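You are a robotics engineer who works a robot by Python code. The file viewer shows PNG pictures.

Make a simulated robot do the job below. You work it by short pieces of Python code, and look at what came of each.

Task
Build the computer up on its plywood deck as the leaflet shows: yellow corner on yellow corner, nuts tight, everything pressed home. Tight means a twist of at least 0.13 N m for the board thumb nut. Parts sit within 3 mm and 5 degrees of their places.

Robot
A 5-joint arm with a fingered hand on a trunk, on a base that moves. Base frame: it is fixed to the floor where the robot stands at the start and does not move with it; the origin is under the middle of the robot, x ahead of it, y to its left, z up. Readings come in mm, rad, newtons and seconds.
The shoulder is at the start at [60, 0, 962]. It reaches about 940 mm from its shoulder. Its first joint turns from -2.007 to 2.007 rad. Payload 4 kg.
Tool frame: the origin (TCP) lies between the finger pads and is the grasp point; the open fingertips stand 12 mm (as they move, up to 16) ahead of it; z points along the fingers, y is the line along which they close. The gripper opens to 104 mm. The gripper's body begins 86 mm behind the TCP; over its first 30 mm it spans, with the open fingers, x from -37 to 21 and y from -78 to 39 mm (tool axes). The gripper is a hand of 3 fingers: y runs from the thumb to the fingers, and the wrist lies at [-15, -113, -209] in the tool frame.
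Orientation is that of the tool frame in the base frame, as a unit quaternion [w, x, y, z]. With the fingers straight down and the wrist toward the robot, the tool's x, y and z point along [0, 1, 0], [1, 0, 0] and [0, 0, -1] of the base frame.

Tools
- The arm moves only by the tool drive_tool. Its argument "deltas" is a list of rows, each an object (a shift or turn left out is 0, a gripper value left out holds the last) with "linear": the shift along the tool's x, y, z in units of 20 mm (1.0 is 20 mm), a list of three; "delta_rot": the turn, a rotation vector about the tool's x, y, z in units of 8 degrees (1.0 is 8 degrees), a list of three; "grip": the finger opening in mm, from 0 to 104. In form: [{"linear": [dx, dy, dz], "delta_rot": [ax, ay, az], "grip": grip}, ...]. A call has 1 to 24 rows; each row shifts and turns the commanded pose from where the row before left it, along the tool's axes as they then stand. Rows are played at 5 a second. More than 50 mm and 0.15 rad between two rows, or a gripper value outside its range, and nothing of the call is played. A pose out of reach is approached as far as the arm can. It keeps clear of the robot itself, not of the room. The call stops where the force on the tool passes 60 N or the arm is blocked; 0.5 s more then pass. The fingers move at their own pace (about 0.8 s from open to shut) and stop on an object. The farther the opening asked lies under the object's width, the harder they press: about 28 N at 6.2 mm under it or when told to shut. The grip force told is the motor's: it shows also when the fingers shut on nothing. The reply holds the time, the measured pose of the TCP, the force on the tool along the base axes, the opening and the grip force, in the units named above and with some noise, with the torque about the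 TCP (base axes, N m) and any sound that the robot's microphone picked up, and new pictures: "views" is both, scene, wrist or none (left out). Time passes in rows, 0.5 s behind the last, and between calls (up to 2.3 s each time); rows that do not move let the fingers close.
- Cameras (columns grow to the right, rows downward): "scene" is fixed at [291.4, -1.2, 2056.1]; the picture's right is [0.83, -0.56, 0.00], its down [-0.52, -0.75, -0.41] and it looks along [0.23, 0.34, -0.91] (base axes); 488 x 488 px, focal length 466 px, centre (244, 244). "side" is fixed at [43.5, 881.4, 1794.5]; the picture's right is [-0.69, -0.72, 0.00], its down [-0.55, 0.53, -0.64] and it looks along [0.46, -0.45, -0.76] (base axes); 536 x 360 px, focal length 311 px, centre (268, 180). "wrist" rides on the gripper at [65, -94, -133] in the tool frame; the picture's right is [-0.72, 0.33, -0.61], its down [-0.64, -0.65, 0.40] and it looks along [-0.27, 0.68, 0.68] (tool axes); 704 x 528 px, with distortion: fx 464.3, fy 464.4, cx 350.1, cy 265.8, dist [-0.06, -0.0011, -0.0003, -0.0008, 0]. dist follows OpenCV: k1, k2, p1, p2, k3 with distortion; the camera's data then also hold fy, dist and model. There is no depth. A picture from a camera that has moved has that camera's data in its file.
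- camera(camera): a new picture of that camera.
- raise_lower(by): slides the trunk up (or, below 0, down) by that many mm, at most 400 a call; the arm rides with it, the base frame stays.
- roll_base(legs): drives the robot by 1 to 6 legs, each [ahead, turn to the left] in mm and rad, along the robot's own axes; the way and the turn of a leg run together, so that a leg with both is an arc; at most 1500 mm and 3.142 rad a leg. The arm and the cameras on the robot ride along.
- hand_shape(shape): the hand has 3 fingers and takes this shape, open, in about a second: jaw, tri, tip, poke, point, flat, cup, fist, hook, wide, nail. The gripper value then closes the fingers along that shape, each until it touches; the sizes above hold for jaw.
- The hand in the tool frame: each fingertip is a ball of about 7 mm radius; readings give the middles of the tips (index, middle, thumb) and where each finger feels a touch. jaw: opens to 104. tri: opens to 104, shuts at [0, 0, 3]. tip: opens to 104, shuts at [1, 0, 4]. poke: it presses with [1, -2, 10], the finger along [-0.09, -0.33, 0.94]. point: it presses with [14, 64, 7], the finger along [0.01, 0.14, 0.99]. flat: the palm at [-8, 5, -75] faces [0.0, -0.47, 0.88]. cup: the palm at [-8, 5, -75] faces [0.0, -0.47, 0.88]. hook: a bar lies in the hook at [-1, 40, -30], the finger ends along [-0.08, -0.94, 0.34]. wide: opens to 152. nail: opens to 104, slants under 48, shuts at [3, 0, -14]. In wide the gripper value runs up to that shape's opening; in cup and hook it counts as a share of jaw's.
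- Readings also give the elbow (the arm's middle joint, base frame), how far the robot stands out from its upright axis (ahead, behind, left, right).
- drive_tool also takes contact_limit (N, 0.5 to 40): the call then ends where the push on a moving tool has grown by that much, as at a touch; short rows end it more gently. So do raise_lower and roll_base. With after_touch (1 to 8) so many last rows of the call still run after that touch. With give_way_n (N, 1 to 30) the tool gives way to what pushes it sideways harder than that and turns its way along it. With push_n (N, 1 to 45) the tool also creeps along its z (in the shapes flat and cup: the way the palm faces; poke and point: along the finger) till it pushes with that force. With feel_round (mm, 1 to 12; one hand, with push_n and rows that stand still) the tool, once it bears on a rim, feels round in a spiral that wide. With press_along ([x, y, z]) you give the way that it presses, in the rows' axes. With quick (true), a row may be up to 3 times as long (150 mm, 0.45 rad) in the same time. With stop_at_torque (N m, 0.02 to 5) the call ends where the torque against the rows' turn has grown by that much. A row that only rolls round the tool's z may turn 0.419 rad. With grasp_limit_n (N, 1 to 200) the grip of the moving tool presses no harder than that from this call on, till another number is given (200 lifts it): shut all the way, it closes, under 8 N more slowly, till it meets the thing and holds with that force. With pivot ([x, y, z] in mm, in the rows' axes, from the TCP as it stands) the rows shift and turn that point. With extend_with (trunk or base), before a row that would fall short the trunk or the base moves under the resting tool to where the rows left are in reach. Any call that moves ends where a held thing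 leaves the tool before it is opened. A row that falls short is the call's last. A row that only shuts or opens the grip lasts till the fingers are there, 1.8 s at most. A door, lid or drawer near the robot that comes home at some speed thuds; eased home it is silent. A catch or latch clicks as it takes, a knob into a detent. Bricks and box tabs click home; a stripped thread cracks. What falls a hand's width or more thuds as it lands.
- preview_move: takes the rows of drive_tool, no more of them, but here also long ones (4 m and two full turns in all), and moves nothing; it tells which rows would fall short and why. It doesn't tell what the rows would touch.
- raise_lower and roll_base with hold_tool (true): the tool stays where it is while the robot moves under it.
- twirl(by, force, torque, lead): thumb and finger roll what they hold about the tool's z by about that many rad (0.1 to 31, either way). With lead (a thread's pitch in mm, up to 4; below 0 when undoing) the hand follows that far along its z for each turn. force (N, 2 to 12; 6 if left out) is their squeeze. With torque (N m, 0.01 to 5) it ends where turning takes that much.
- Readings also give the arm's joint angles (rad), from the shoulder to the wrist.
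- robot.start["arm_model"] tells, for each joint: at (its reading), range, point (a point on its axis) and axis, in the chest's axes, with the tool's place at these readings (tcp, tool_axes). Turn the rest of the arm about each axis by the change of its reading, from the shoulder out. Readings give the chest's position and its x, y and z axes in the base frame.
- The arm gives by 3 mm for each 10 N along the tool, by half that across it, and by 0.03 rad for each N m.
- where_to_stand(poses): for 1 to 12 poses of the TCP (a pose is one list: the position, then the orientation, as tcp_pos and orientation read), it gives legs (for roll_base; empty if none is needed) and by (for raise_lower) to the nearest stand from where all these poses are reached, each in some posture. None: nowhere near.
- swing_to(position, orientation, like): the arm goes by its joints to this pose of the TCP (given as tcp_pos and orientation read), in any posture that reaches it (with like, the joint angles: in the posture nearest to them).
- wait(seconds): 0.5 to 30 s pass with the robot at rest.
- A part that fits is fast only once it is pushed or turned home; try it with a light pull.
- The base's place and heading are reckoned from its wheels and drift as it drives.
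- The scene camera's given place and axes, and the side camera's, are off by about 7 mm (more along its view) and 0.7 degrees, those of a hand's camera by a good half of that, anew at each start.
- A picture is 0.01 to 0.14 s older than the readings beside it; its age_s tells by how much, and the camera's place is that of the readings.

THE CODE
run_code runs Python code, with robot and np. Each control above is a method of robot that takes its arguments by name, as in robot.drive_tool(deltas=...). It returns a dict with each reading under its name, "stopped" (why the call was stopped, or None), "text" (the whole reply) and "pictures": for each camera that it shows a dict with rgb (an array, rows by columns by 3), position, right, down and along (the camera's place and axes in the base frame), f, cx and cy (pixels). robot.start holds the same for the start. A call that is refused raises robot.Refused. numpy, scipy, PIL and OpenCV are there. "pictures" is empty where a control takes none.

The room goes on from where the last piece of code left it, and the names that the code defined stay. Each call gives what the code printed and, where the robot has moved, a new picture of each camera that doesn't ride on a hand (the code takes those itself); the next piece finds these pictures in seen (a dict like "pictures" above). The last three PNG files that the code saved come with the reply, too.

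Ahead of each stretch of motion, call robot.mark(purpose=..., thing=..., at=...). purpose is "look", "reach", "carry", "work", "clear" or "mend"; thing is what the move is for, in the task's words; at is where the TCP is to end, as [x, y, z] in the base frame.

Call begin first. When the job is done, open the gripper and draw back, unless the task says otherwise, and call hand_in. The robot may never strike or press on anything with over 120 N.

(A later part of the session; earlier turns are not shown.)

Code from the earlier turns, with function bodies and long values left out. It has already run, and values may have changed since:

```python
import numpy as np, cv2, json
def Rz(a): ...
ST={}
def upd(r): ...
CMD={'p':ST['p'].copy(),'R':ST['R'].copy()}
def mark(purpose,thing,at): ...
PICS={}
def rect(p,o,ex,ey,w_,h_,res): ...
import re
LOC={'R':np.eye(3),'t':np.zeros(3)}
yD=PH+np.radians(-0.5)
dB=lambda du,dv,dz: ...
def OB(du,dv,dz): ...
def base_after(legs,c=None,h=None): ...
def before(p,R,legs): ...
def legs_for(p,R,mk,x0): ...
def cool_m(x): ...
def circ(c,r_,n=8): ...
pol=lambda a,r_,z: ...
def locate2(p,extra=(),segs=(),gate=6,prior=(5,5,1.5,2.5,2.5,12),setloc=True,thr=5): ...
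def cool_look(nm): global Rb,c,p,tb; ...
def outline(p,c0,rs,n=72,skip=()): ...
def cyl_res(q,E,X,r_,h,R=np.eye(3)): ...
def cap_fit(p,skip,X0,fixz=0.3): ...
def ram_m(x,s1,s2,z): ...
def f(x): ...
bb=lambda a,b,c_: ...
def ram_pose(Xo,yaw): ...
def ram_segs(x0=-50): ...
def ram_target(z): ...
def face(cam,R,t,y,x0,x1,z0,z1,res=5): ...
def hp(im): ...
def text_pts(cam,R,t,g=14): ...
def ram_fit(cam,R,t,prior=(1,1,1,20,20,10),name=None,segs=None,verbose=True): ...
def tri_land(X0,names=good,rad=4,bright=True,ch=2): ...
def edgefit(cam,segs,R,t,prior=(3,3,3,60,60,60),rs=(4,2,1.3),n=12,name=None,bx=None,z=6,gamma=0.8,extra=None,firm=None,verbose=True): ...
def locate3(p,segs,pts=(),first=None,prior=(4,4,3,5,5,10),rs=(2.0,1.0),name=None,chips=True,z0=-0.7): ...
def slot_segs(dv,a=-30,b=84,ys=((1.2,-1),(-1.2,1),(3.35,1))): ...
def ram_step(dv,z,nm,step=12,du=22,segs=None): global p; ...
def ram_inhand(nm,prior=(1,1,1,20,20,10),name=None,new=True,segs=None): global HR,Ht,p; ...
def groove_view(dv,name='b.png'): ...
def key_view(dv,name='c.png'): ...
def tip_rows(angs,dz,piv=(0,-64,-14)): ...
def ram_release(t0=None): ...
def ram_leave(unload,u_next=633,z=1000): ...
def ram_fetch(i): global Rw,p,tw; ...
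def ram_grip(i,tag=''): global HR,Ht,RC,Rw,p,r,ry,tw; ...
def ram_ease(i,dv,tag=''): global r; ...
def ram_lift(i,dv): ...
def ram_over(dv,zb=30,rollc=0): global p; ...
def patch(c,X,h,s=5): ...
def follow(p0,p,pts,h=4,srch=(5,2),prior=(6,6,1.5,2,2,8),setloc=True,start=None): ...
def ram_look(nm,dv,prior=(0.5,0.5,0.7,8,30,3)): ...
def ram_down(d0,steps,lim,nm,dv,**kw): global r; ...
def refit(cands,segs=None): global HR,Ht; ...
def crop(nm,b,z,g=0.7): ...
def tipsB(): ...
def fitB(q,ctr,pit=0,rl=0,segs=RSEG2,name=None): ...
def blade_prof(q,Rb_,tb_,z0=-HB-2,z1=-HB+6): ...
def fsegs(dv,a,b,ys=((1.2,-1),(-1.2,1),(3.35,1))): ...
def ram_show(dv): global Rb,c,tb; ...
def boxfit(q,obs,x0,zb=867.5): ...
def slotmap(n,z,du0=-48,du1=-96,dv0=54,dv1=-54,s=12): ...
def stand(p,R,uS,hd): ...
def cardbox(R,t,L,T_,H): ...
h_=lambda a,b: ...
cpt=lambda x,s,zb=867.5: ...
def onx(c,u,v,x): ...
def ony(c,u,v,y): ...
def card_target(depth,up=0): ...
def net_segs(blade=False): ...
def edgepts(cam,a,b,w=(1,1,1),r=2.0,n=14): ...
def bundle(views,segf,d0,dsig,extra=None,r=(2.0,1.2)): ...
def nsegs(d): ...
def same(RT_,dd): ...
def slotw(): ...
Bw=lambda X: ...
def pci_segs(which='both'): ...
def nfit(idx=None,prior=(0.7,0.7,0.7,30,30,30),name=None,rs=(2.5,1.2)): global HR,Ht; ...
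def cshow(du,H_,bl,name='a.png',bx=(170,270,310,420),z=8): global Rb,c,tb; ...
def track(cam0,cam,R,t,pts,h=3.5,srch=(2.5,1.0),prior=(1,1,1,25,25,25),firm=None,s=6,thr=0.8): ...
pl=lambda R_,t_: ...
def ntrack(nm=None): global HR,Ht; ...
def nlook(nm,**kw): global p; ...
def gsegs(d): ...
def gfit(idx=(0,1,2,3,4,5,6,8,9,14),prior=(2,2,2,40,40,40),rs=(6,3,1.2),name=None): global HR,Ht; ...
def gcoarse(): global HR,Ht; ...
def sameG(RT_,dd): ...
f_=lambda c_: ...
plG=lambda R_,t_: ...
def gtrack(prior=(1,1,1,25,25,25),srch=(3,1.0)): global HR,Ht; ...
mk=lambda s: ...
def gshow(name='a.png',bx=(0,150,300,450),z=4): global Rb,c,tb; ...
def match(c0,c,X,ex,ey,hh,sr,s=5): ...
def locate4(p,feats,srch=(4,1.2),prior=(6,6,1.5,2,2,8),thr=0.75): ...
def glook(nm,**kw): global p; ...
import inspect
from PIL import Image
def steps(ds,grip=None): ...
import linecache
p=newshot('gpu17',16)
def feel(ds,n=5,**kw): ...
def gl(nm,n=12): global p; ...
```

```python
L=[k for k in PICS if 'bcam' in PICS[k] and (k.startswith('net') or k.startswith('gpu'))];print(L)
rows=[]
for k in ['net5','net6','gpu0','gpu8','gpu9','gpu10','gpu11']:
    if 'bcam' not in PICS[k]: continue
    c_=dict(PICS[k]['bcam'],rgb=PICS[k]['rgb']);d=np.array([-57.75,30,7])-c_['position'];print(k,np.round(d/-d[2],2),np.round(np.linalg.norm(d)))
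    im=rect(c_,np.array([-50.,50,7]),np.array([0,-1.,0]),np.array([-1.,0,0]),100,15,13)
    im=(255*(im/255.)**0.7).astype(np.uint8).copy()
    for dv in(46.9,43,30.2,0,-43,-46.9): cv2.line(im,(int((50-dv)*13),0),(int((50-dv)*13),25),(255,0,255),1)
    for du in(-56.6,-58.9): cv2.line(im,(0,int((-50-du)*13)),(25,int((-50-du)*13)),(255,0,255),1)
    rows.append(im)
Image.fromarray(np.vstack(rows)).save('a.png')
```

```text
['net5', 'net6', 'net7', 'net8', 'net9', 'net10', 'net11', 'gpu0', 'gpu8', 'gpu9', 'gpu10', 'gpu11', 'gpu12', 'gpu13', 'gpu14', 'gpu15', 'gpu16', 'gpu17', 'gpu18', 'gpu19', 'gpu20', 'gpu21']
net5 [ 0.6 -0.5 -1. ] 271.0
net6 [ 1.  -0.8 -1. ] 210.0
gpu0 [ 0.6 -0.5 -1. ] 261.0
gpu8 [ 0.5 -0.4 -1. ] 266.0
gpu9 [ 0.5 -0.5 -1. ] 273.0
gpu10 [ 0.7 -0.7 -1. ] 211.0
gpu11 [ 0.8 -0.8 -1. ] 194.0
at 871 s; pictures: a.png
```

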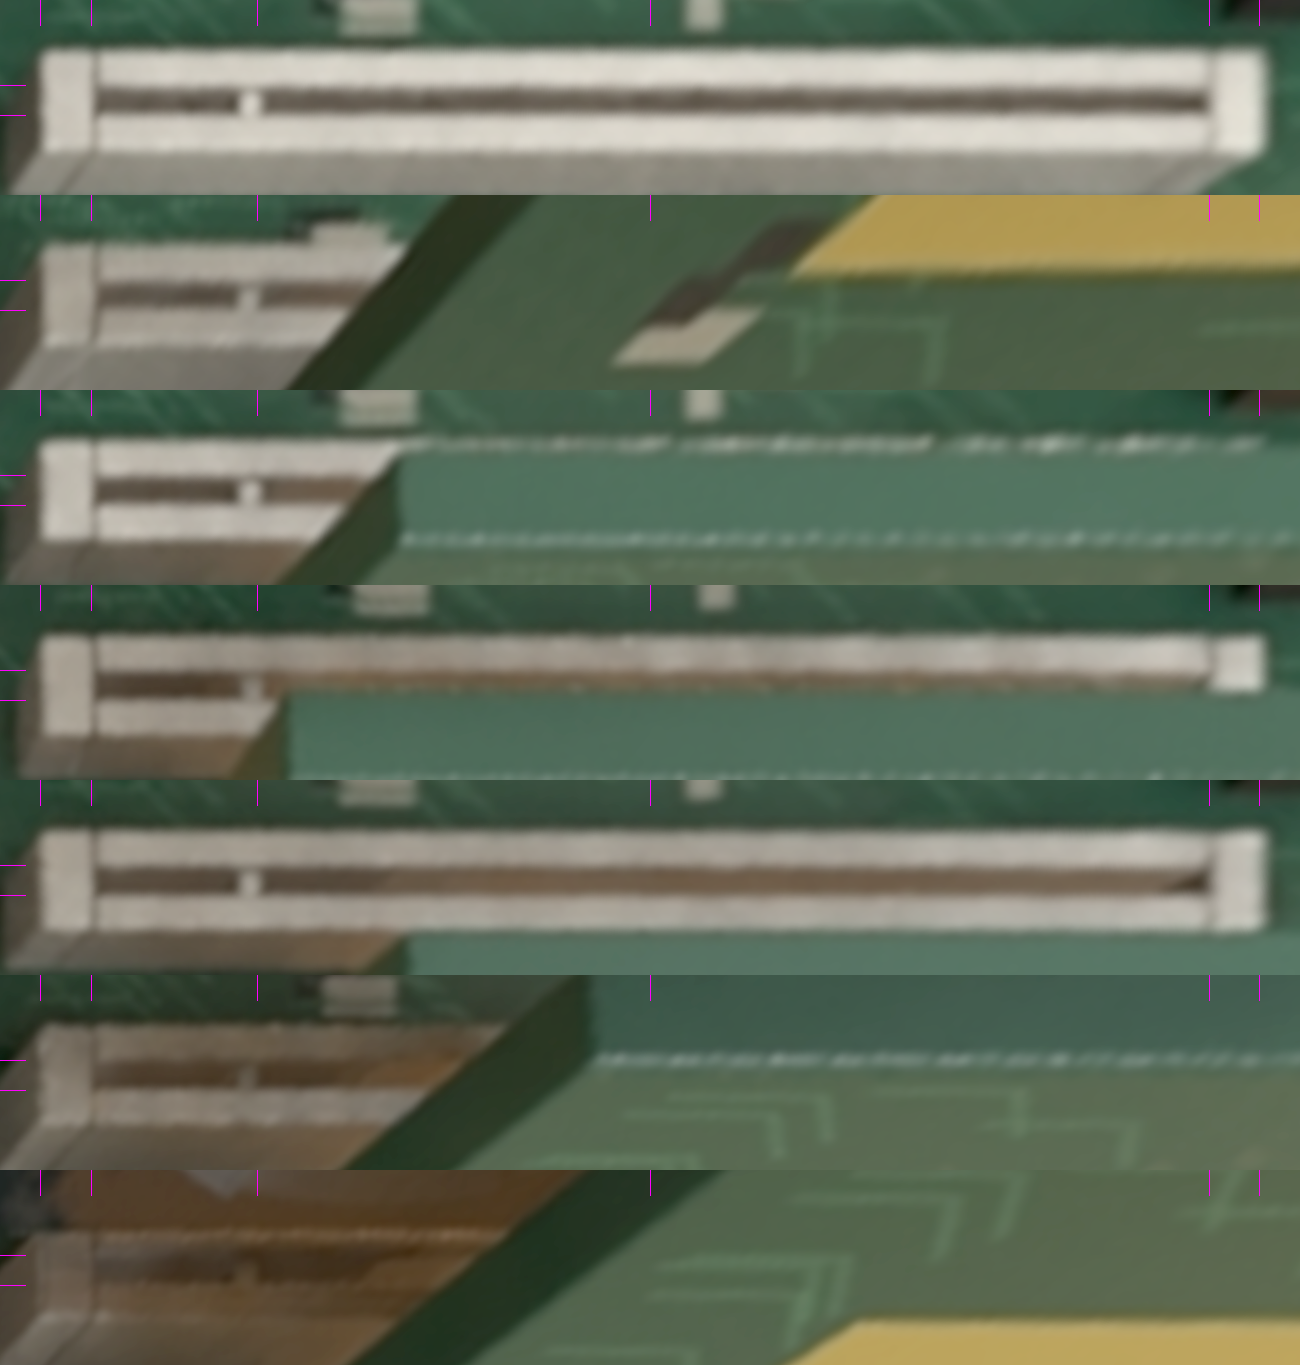

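```python
rows=[]
ks=['gpu11','gpu14','gpu15','gpu17','gpu18','gpu19','gpu20','gpu21']
for k in ks:
    c_=dict(PICS[k]['bcam'],rgb=PICS[k]['rgb'])
    im=rect(c_,np.array([-64.75,82,28.]),np.array([0,-1.,0]),np.array([0,0,-1.]),62,22,11)
    im=(255*(im/255.)**0.55).astype(np.uint8).copy()
    for dv in(73.9,): cv2.line(im,(int((82-dv)*11),0),(int((82-dv)*11),242),(255,0,255),1)
    for z_ in(14,): cv2.line(im,(0,int((28-z_)*11)),(700,int((28-z_)*11)),(255,0,255),1)
    cv2.putText(im,k,(5,20),0,0.6,(255,255,0),1)
    rows.append(im)
Image.fromarray(np.vstack([np.hstack(rows[i:i+2]) for i in range(0,8,2)])).save('a.png')
```

```text
at 871 s; pictures: a.png
```

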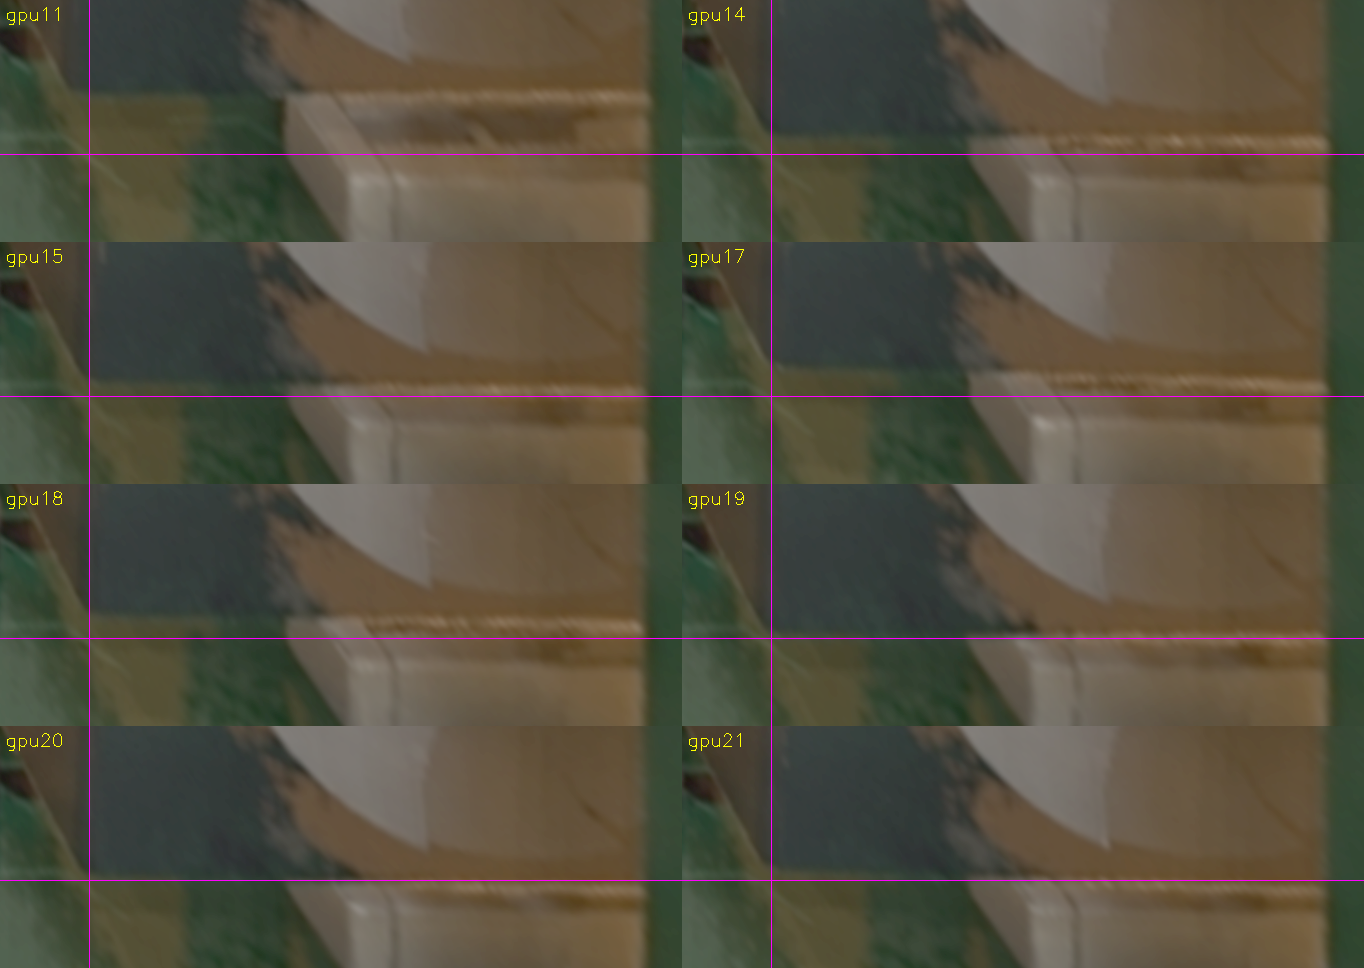

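```python
r=robot.camera(camera='wrist');print(r['text'])
r=robot.camera(camera='wrist');print(r['text'])
```

```text
taken
taken
at 871 s; pictures: none, as the robot has not moved
```

```python
r=robot.wait(seconds=1);upd(r);print(r['text'][:420])
W=LOC['R']@Rz(yD)
m=re.search(r'mean force: (\[.*?\])',r['text']);print('F',np.round(W.T@np.array(eval(m.group(1))),2).tolist(),'M',np.round(1000*W.T@np.array(r['moment'])).tolist())
gl('gpu22',20)
c_=dict(p['bcam'],rgb=p['rgb'])
im=rect(c_,np.array([-64.75,82,34.]),np.array([0,-1.,0]),np.array([0,0,-1.]),70,34,18)
Image.fromarray((255*(im/255.)**0.55).astype(np.uint8)).save('b.png')
```

```text
time_s: 871.8
tcp_pos: [527.0, 469.7, 959.5]
orientation: [0.255, 0.625, 0.709, -0.204]
force: [0.0, -4.4, 3.7]
mean force: [-0.36, -3.45, 3.75]
moment: [0.03, 0.0, 0.0]
finger_gap: 9.7
grip_force: 21.5
shape: jaw
fingertips: [[6.1, 10.5, 4.8], [-11.3, 10.9, 3.4], [-0.1, -13.0, 1.5]]
touch: [[6.0, 5.7, 3.5], [-10.2, 5.8, 4.4], [-1.4, -9.4, 2.6]]
joint angles: [1.861, 0.176, 0.0, 1.963, 0.0, 0.091, -0.894]
elbow: [117
F [-0.71, -3.4, 3.75] M [30.0, -3.0, 0.0]
  locate4: {0: 0.2, 1: 0.4, 2: 0.6, 3: 0.1, 4: 0.2, 5: 0.1, 6: 0.1, 7: 0.2, 8: 0.1, 9: 0.3, 10: 0.2, 11: 0.1, 12: 0.3, 14: 0.8} shift [ 0.   0.  -0.4  0.6 -0.4 -0.2] hand [-56.7   2.   63.8]
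  track 9 of 16 res [0.06, 0.78, 0.22, 0.17, 0.85, 0.43, 0.12, 0.64, 0.19] sd [0.1 0.3 0.4 4.4 1.6 4.3]
  in hand [-8.3 -1.5 -4.6] [40.5 -1.8  1.1]
  track 9 of 16 res [0.04, 0.77, 0.58, 0.1, 0.84, 0.09, 0.37, 0.24, 0.31] sd [0.2 0.4 0.5 4.8 1.7 4.8]
  in hand [-8.1 -1.5 -5. ] [40.5 -1.6  1.6]
  top [-58.3  -1.3  72.7] rot du,dv,z [2.51, -0.08, 0.46] blade left,mid,right [[-58.53, 43.88, 7.65], [-58.19, 1.62, 5.8], [-57.84, -40.64, 3.95]]
at 872 s; pictures: scene, side, a.png, b.png
```

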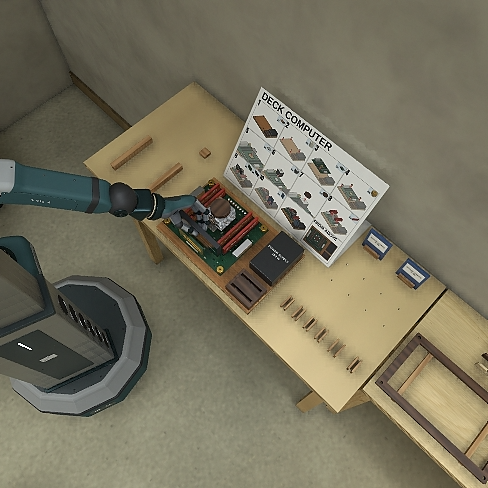

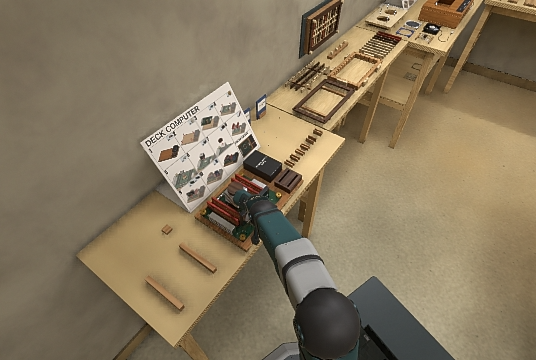

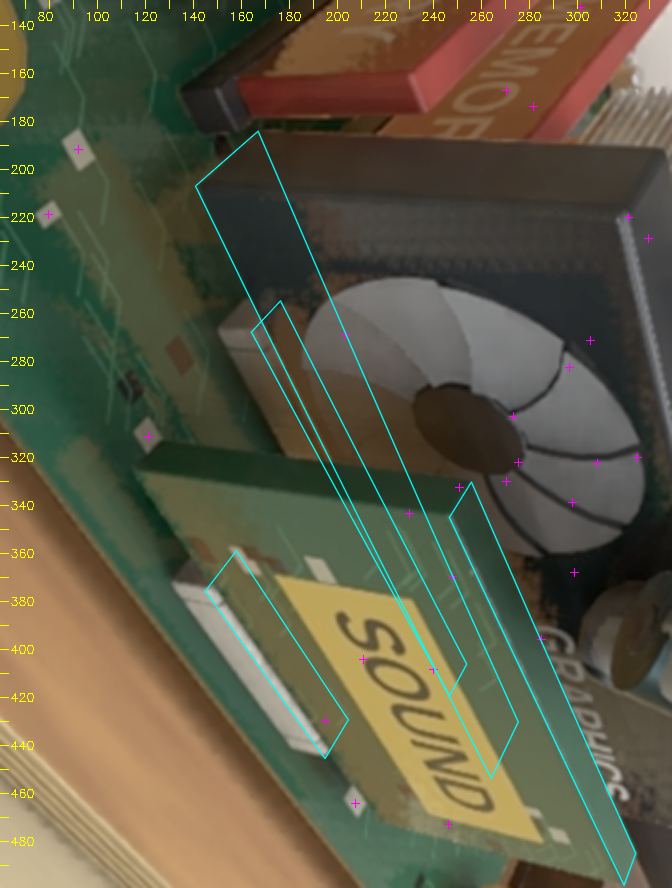

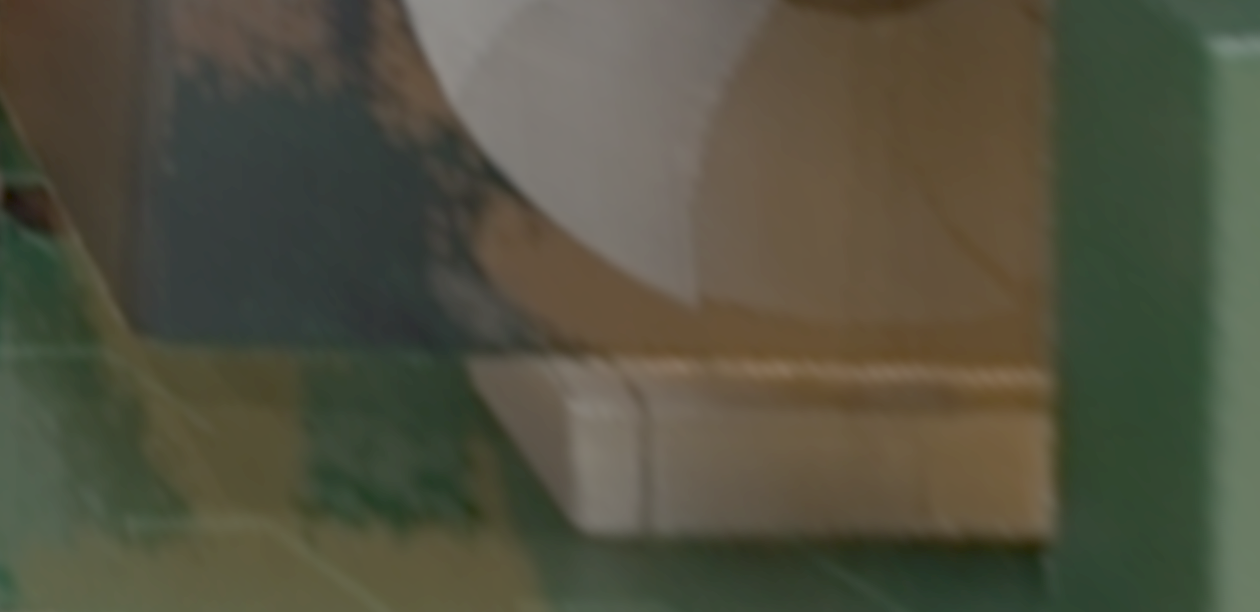

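```python
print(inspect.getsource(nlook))
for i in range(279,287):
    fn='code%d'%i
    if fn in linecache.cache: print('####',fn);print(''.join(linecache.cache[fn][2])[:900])
rows=[]
for k in ['net7','net8','net9','net10','net11','gpu0']:
    c_=dict(PICS[k]['bcam'],rgb=PICS[k]['rgb'])
    im=rect(c_,np.array([-89.5,50,24.]),np.array([0,-1.,0]),np.array([0,0,-1.]),100,26,7)
    im=(255*(im/255.)**0.65).astype(np.uint8).copy()
    cv2.line(im,(0,int((24-7.4)*7)),(700,int((24-7.4)*7)),(255,0,255),1)
    cv2.putText(im,k,(5,20),0,0.6,(255,255,0),1);rows.append(im)
Image.fromarray(np.vstack([np.hstack(rows[i:i+2]) for i in range(0,6,2)])).save('a.png')
```

```text
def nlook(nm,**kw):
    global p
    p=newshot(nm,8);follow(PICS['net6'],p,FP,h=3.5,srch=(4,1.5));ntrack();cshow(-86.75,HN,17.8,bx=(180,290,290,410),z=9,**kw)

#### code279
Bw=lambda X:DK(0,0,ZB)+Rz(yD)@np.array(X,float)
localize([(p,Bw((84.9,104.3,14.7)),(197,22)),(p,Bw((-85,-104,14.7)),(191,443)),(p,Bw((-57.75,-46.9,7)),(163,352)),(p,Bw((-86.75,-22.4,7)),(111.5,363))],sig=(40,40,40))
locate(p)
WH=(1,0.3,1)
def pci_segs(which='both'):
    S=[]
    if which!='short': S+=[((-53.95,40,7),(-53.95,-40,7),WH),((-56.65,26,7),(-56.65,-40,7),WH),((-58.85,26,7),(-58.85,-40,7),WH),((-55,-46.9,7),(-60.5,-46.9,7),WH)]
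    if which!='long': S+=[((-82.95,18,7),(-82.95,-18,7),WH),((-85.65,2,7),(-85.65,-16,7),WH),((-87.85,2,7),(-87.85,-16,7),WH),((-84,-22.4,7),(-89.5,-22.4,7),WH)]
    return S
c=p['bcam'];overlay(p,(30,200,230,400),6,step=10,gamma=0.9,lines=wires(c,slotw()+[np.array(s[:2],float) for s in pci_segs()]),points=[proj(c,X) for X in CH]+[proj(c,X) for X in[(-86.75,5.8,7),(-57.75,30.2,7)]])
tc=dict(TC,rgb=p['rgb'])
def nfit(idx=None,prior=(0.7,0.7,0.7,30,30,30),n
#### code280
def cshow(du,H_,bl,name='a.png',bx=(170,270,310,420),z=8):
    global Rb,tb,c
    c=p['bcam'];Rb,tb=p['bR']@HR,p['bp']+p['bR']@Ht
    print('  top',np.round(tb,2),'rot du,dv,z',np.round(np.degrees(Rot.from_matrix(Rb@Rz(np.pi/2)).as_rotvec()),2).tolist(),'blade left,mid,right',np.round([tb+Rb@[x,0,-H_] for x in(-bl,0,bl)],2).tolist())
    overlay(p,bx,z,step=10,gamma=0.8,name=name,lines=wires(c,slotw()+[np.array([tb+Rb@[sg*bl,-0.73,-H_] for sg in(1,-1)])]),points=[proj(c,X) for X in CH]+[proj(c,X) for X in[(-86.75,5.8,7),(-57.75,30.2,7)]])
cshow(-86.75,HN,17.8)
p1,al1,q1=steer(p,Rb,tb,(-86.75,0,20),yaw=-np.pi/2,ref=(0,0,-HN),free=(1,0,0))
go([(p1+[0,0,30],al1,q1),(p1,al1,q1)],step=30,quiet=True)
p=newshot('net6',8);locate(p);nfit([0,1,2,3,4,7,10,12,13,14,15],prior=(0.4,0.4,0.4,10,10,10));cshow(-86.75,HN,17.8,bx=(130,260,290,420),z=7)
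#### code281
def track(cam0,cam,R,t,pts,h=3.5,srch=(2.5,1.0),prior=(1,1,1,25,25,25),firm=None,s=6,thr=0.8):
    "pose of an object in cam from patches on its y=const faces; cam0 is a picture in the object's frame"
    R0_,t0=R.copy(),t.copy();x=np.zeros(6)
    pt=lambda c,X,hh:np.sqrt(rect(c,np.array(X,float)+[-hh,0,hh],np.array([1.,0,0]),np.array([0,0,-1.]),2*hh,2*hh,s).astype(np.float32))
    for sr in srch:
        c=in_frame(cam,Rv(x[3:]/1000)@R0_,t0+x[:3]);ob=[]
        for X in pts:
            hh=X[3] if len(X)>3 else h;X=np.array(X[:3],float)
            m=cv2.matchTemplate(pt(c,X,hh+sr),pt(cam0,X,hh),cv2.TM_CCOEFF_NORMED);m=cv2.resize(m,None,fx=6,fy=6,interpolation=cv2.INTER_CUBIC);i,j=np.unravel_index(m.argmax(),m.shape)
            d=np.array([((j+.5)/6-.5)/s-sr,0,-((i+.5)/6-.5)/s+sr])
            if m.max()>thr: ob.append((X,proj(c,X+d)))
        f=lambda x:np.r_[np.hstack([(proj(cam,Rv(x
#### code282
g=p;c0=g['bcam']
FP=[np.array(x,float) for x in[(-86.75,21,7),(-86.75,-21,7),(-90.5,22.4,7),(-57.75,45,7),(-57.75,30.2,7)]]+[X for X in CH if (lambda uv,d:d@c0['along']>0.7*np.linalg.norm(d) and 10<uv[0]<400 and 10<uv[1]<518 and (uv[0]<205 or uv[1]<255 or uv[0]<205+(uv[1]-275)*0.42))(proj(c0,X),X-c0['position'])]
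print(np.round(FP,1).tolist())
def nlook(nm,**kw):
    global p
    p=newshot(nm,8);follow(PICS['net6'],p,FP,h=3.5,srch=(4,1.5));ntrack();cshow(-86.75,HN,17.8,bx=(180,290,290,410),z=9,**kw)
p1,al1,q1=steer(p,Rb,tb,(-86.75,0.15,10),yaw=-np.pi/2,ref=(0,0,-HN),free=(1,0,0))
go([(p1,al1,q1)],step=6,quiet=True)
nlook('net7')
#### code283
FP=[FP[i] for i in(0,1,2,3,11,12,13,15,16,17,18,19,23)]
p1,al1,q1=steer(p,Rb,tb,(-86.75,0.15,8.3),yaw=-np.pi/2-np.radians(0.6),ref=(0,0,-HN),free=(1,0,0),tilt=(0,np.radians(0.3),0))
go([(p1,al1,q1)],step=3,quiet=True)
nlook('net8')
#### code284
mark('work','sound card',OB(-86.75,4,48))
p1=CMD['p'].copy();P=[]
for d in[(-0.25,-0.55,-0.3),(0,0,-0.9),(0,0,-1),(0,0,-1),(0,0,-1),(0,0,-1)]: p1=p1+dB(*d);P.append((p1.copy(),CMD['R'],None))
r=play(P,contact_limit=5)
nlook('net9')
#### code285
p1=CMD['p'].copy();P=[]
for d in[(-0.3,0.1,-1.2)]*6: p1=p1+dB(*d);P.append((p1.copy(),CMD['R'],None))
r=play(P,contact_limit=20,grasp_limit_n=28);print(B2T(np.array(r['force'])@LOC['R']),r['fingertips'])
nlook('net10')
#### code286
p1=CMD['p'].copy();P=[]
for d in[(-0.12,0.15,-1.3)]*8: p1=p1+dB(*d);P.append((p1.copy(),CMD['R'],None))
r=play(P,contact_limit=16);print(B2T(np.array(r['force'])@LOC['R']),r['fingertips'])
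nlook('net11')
at 872 s; pictures: a.png
```

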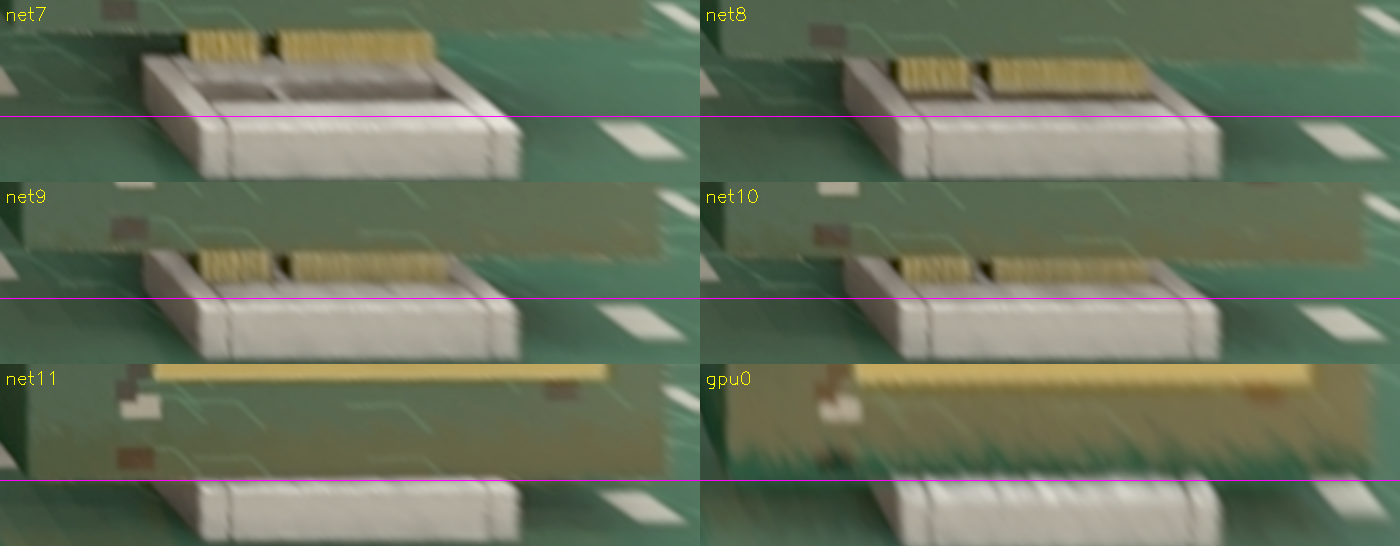

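```python
CMD['p']=ST['p']-np.array([2.5,1.5,-2.0])
mark('mend','graphics card',OB(-57,2,70))
r=feel([dB(0,0,1.5),dB(0,0,2),dB(0,-0.3,2),dB(0,-0.4,1.5)],n=4)
gl('gpu23')
```

```text
F [-0.13, -0.04, -1.92] mean [] gap 9.7
  locate4: {0: 0.1, 1: 0.2, 2: 0.4, 3: 0.1, 4: 0.2, 5: 0.1, 6: 0.1, 7: 0.1, 8: 0.2, 9: 0.2, 10: 0.2, 11: 0.2, 12: 0.3, 14: 0.9} shift [ 1.3  0.8 -0.2  0.1  0.1 -1. ] hand [-56.4   1.8  68.7]
  track 15 of 16 res [0.18, 0.12, 0.11, 0.1, 0.06, 0.05, 0.15, 0.58, 0.13, 0.09, 0.96, 0.04, 0.43, 0.21, 0.71] sd [0.1 0.3 0.3 3.7 1.1 3. ]
  in hand [-6.8 -1.5 -4.9] [37.9 -2.   0.7]
  track 15 of 16 res [0.15, 0.12, 0.12, 0.06, 0.08, 0.05, 0.17, 0.52, 0.23, 0.02, 1.06, 0.06, 0.42, 0.1, 0.58] sd [0.1 0.3 0.3 4.1 1.1 3. ]
  in hand [-6.9 -1.6 -4.8] [37.9 -2.   0.6]
  top [-58.1  -0.6  76.7] rot du,dv,z [-0.12, -0.95, -0.07] blade left,mid,right [[-56.93, 41.54, 9.65], [-56.99, -0.76, 9.73], [-57.04, -43.06, 9.81]]
at 873 s; pictures: scene, side, a.png
```

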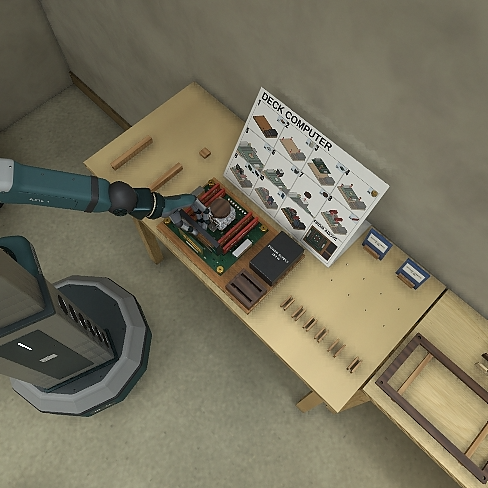

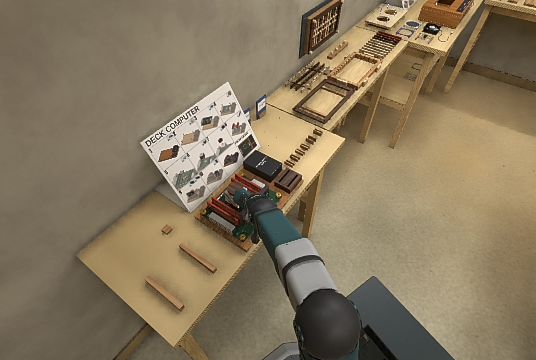

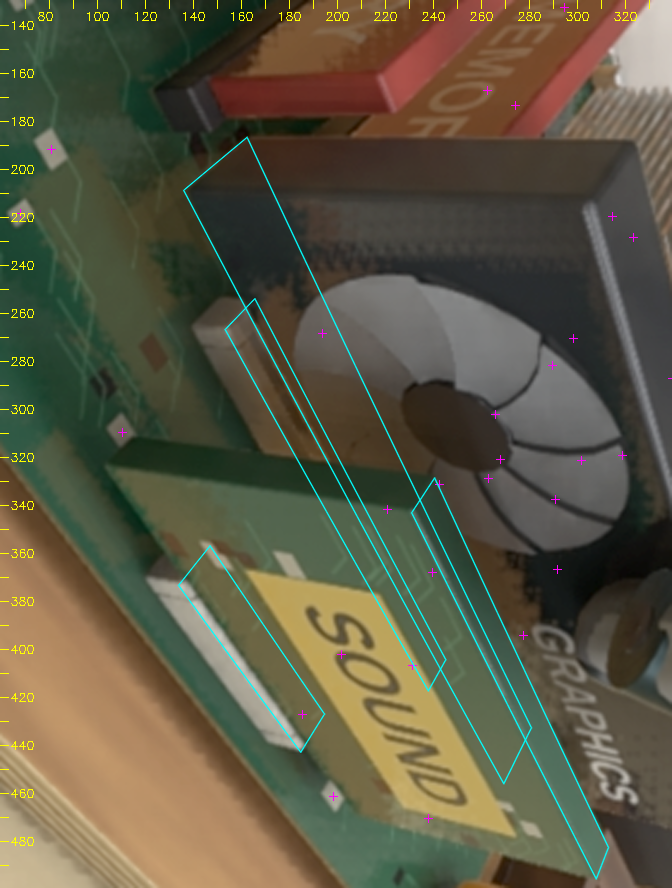

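```python
mark('carry','graphics card',OB(-57.3,2.6,67.5))
r=feel([dB(-0.6,0.5,-0.3),dB(-0.3,0.35,-0.5)],n=3)
gl('gpu24')
```

```text
F [0.09, -0.35, -1.83] mean [] gap 9.7
  locate4: {0: 0.2, 1: 0.3, 2: 1.1, 3: 0.0, 4: 0.2, 5: 0.1, 6: 0.1, 7: 0.0, 8: 0.2, 9: 0.1, 10: 0.1, 11: 0.2, 12: 0.4, 14: 0.7} shift [-0.1  0.5  0.3  0.3 -1.7  0.7] hand [-57.3   2.7  68.4]
  track 15 of 16 res [0.23, 0.09, 0.07, 0.09, 0.01, 0.09, 0.25, 0.46, 0.16, 0.07, 1.5, 0.24, 0.15, 0.06, 0.6] sd [0.1 0.3 0.3 4.4 1.1 3.3]
  in hand [-7.1 -1.7 -5. ] [38.  -1.4  0.8]
  track 15 of 16 res [0.21, 0.16, 0.12, 0.11, 0.04, 0.09, 0.1, 0.51, 0.22, 0.11, 1.53, 0.2, 0.11, 0.37, 0.69] sd [0.1 0.2 0.3 3.6 1.1 3.2]
  in hand [-7.1 -1.8 -5. ] [38.  -1.4  0.8]
  top [-59.2   0.1  76.7] rot du,dv,z [-0.0, -0.81, 0.56] blade left,mid,right [[-58.66, 42.4, 9.74], [-58.25, 0.1, 9.75], [-57.84, -42.2, 9.75]]
at 875 s; pictures: scene, side, a.png
```

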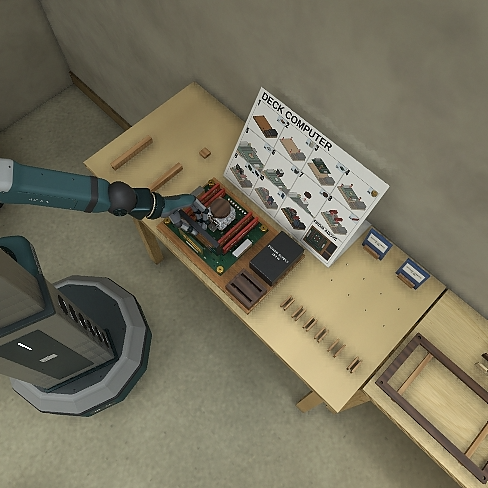

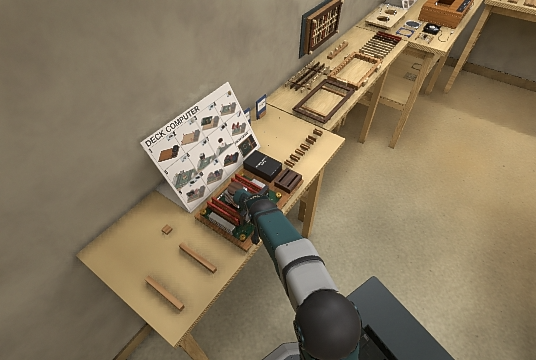

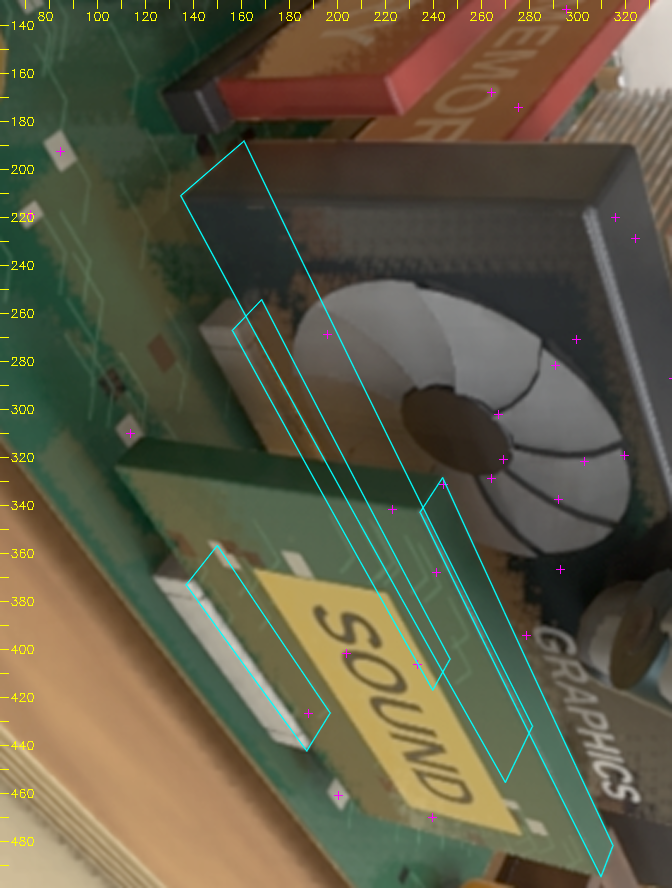

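```python
mark('work','graphics card',OB(-57,2.5,59))
r=feel([dB(0.2,0,-1),dB(0.05,0,-1),dB(0,0,-1),dB(0,0,-1),dB(0,0.1,-1)],n=4,contact_limit=8)
print(np.round(1000*W.T@np.array(r['moment'])))
gl('gpu25')
```

```text
F [-0.12, -0.59, 3.83] mean [] gap 9.7
[  9. -11. -30.]
  locate4: {0: 0.2, 1: 0.4, 2: 0.4, 3: 0.1, 4: 0.2, 5: 0.0, 6: 0.1, 7: 0.1, 8: 0.2, 9: 0.2, 10: 0.1, 11: 0.3, 12: 0.3, 14: 0.8} shift [ 0.5 -0.4 -1.  -0.2  0.2  0.2] hand [-57.    1.9  65.3]
  track 15 of 16 res [0.22, 0.18, 0.08, 0.11, 0.08, 0.07, 0.09, 0.54, 0.69, 0.26, 1.17, 0.09, 0.22, 0.09, 0.25] sd [0.1 0.3 0.3 4.9 1.1 4. ]
  in hand [-7.7 -1.7 -5.5] [39.4 -1.5  1.2]
  track 15 of 16 res [0.13, 0.16, 0.07, 0.11, 0.14, 0.07, 0.13, 0.55, 0.7, 0.26, 1.13, 0.2, 0.09, 0.14, 0.11] sd [0.1 0.2 0.3 3.9 1.1 4.2]
  in hand [-7.7 -1.8 -5.5] [39.4 -1.5  1.1]
  top [-59.   -0.8  74.3] rot du,dv,z [1.31, -0.59, 0.44] blade left,mid,right [[-58.63, 42.98, 8.32], [-58.3, 0.7, 7.36], [-57.97, -41.59, 6.4]]
at 877 s; pictures: scene, side, a.png
```

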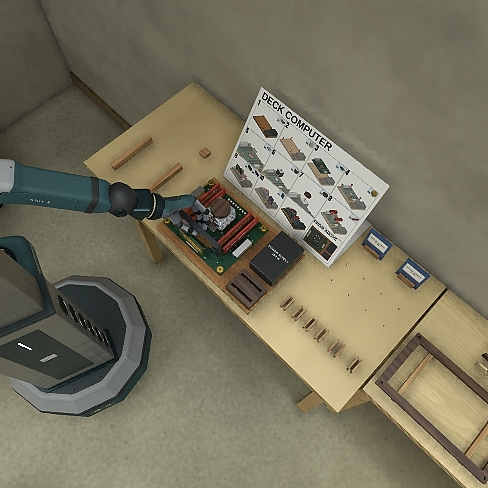

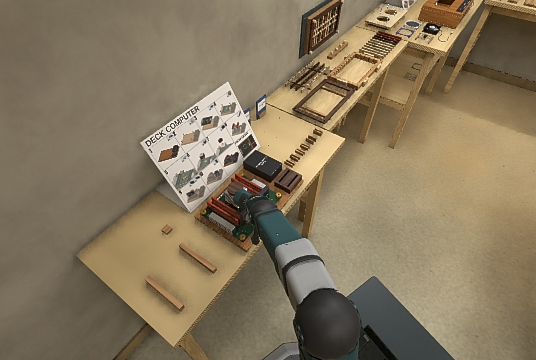

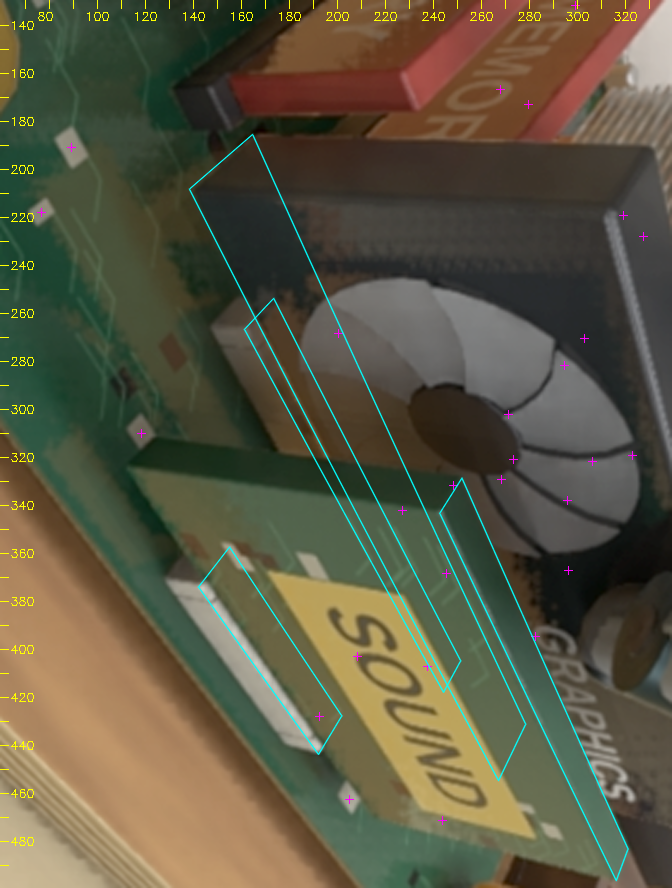

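```python
r=feel([dB(0,0.55,-0.9)]*3,n=4,contact_limit=10)
print(np.round(1000*W.T@np.array(r['moment'])))
gl('gpu26')
```

```text
F [0.47, -2.1, 6.14] mean [] gap 9.7
[ 18. -22. -60.]
  locate4: {0: 0.1, 1: 0.4, 2: 0.4, 3: 0.2, 4: 0.2, 5: 0.1, 6: 0.1, 7: 0.1, 8: 0.1, 9: 0.3, 10: 0.2, 11: 0.1, 12: 0.3, 14: 0.8} shift [-0.  -0.3 -0.4  0.4 -0.6  0.2] hand [-57.2   3.2  64.6]
  track 15 of 16 res [0.29, 0.2, 0.17, 0.16, 0.1, 0.07, 0.15, 0.92, 0.24, 0.06, 1.77, 0.29, 0.13, 0.05, 0.19] sd [0.1 0.2 0.3 4.2 1.  3.3]
  in hand [-8.1 -1.6 -5.2] [38.4 -1.7  1. ]
  track 15 of 16 res [0.24, 0.19, 0.22, 0.1, 0.06, 0.06, 0.13, 1.01, 0.15, 0.05, 1.64, 0.16, 0.37, 0.04, 0.26] sd [0.1 0.3 0.3 5.8 1.2 4.4]
  in hand [-8.2 -1.2 -4.8] [38.3 -1.8  1.1]
  top [-58.5  -0.3  73.4] rot du,dv,z [0.21, -0.71, 0.19] blade left,mid,right [[-57.85, 42.19, 6.63], [-57.71, -0.11, 6.48], [-57.57, -42.41, 6.33]]
at 878 s; pictures: scene, side, a.png
```

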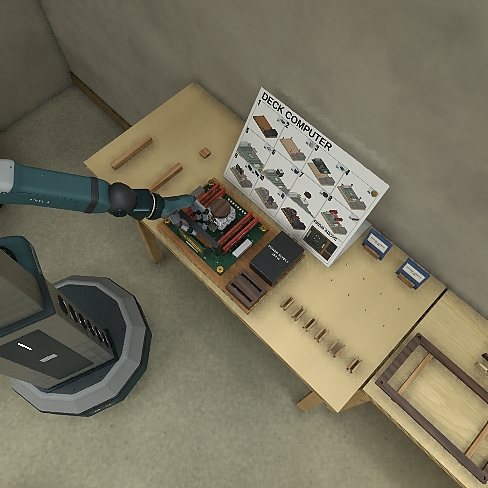

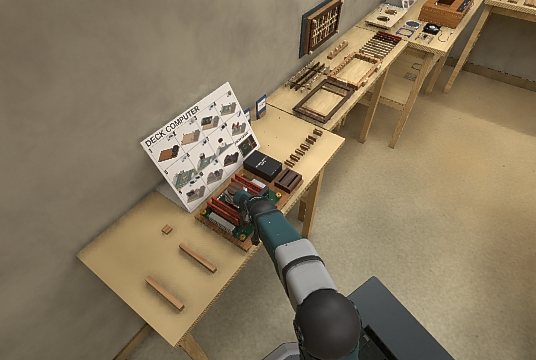

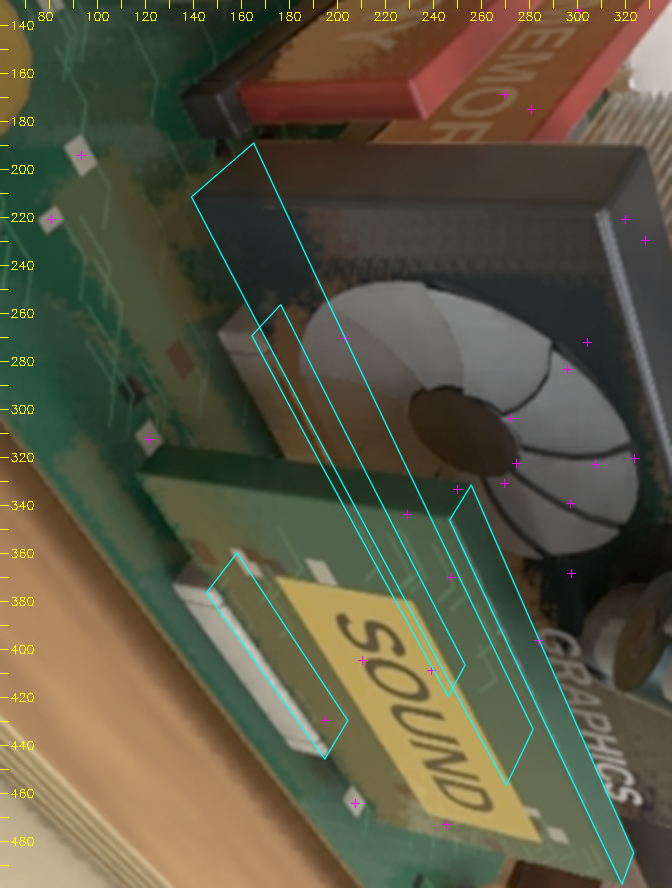

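```python
r=feel([dB(-0.1,0.2,-1.25)]*7,n=3,contact_limit=18)
print(np.round(1000*W.T@np.array(r['moment'])),r['fingertips'])
gl('gpu27')
```

```text
F [1.03, -6.31, 16.0] mean [] gap 9.7
[  -8.  -80. -100.] [[6.3, 11.0, 4.2], [-11.3, 10.9, 3.4], [-1.6, -13.5, 2.0]]
  locate4: {0: 0.1, 1: 0.4, 2: 0.4, 3: 0.2, 4: 0.1, 5: 0.2, 6: 0.1, 7: 0.2, 8: 0.2, 9: 0.2, 10: 0.3, 11: 0.1, 12: 0.2, 14: 1.1} shift [ 0.2  0.  -0.8 -0.7  0.9  1.8] hand [-57.7   2.5  60.3]
  track 6 of 16 res [0.97, 0.1, 1.4, 1.04, 0.05, 0.23] sd [0.1 0.2 0.3 4.3 3.2 3.5]
  in hand [-10.2  -1.3  -5.5] [39.2 -2.1  0.4]
  track 6 of 16 res [1.08, 0.1, 1.48, 0.92, 0.03, 0.06] sd [0.1 0.2 0.2 4.  3.1 3.2]
  in hand [-10.3  -1.3  -5.3] [39.3 -2.3  0.3]
  top [-59.3  -2.3  70.7] rot du,dv,z [0.88, -2.01, -0.34] blade left,mid,right [[-56.66, 41.01, 4.49], [-56.91, -1.28, 3.83], [-57.15, -43.57, 3.18]]
at 880 s; pictures: scene, side, a.png
```

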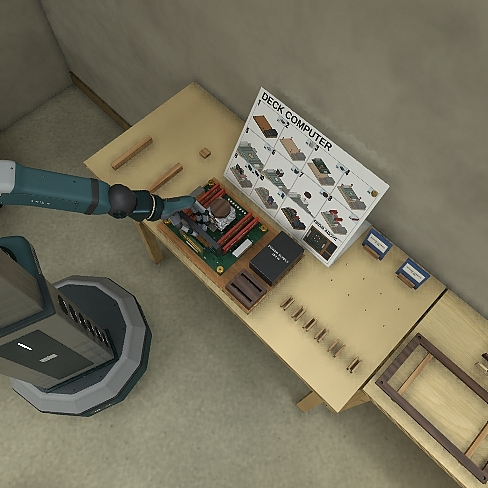

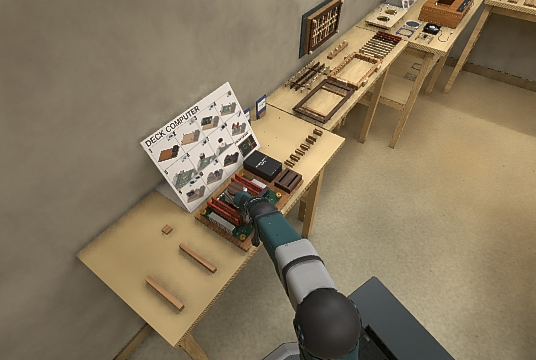

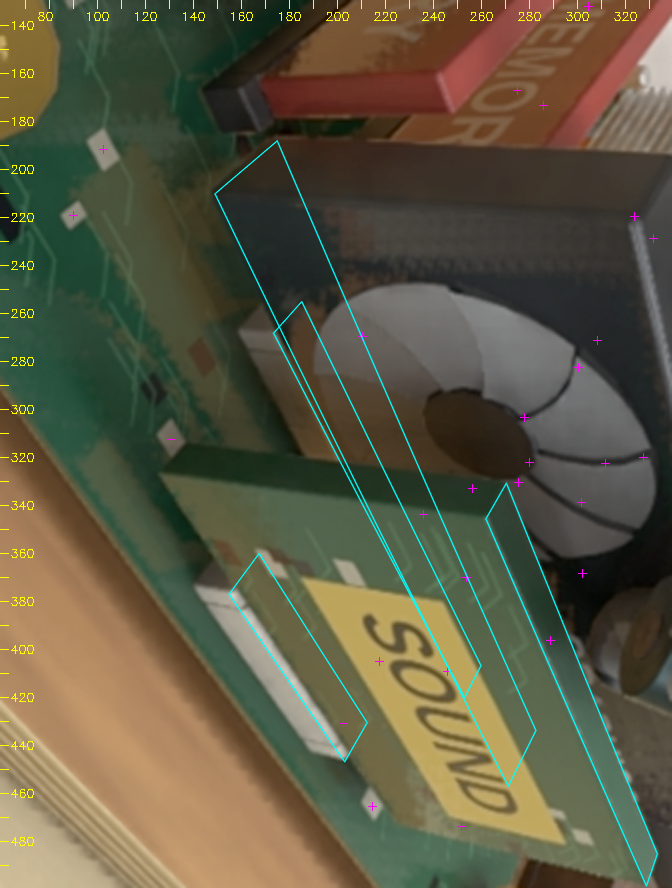

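```python
r=feel([dB(0,0.05,-1.25)]*6,n=3,contact_limit=16)
print(np.round(1000*W.T@np.array(r['moment'])),r['fingertips'])
gl('gpu28')
```

```text
F [1.59, -1.43, 23.39] mean ['heard: snap'] gap 10.0
[-67. -64. -90.] [[6.3, 11.0, 4.2], [-11.3, 10.9, 3.4], [-1.6, -13.5, 2.0]]
  locate4: {0: 0.1, 1: 0.4, 2: 0.1, 3: 0.2, 4: 0.2, 5: 0.1, 6: 0.1, 7: 0.1, 8: 0.1, 9: 0.2, 10: 0.4, 11: 0.2, 12: 0.2, 14: 1.3} shift [-0.9  0.2  0.4 -1.2 -0.2 -1.8] hand [-56.9   3.8  57.3]
  track 7 of 16 res [1.28, 0.07, 0.99, 0.4, 0.06, 0.06, 0.11] sd [0.1 0.2 0.3 4.6 2.5 3.1]
  in hand [-9.9 -0.7 -5.9] [38.4 -2.3  2.4]
  track 7 of 16 res [1.13, 0.07, 0.8, 0.38, 0.04, 0.03, 0.81] sd [0.1 0.2 0.3 4.5 2.4 2.8]
  in hand [-9.9 -0.8 -5.9] [38.5 -2.3  2.2]
  top [-58.   -0.3  68.1] rot du,dv,z [-0.06, -0.22, -0.33] blade left,mid,right [[-57.52, 41.87, 1.09], [-57.77, -0.42, 1.14], [-58.01, -42.72, 1.18]]
at 882 s; pictures: scene, side, a.png
```

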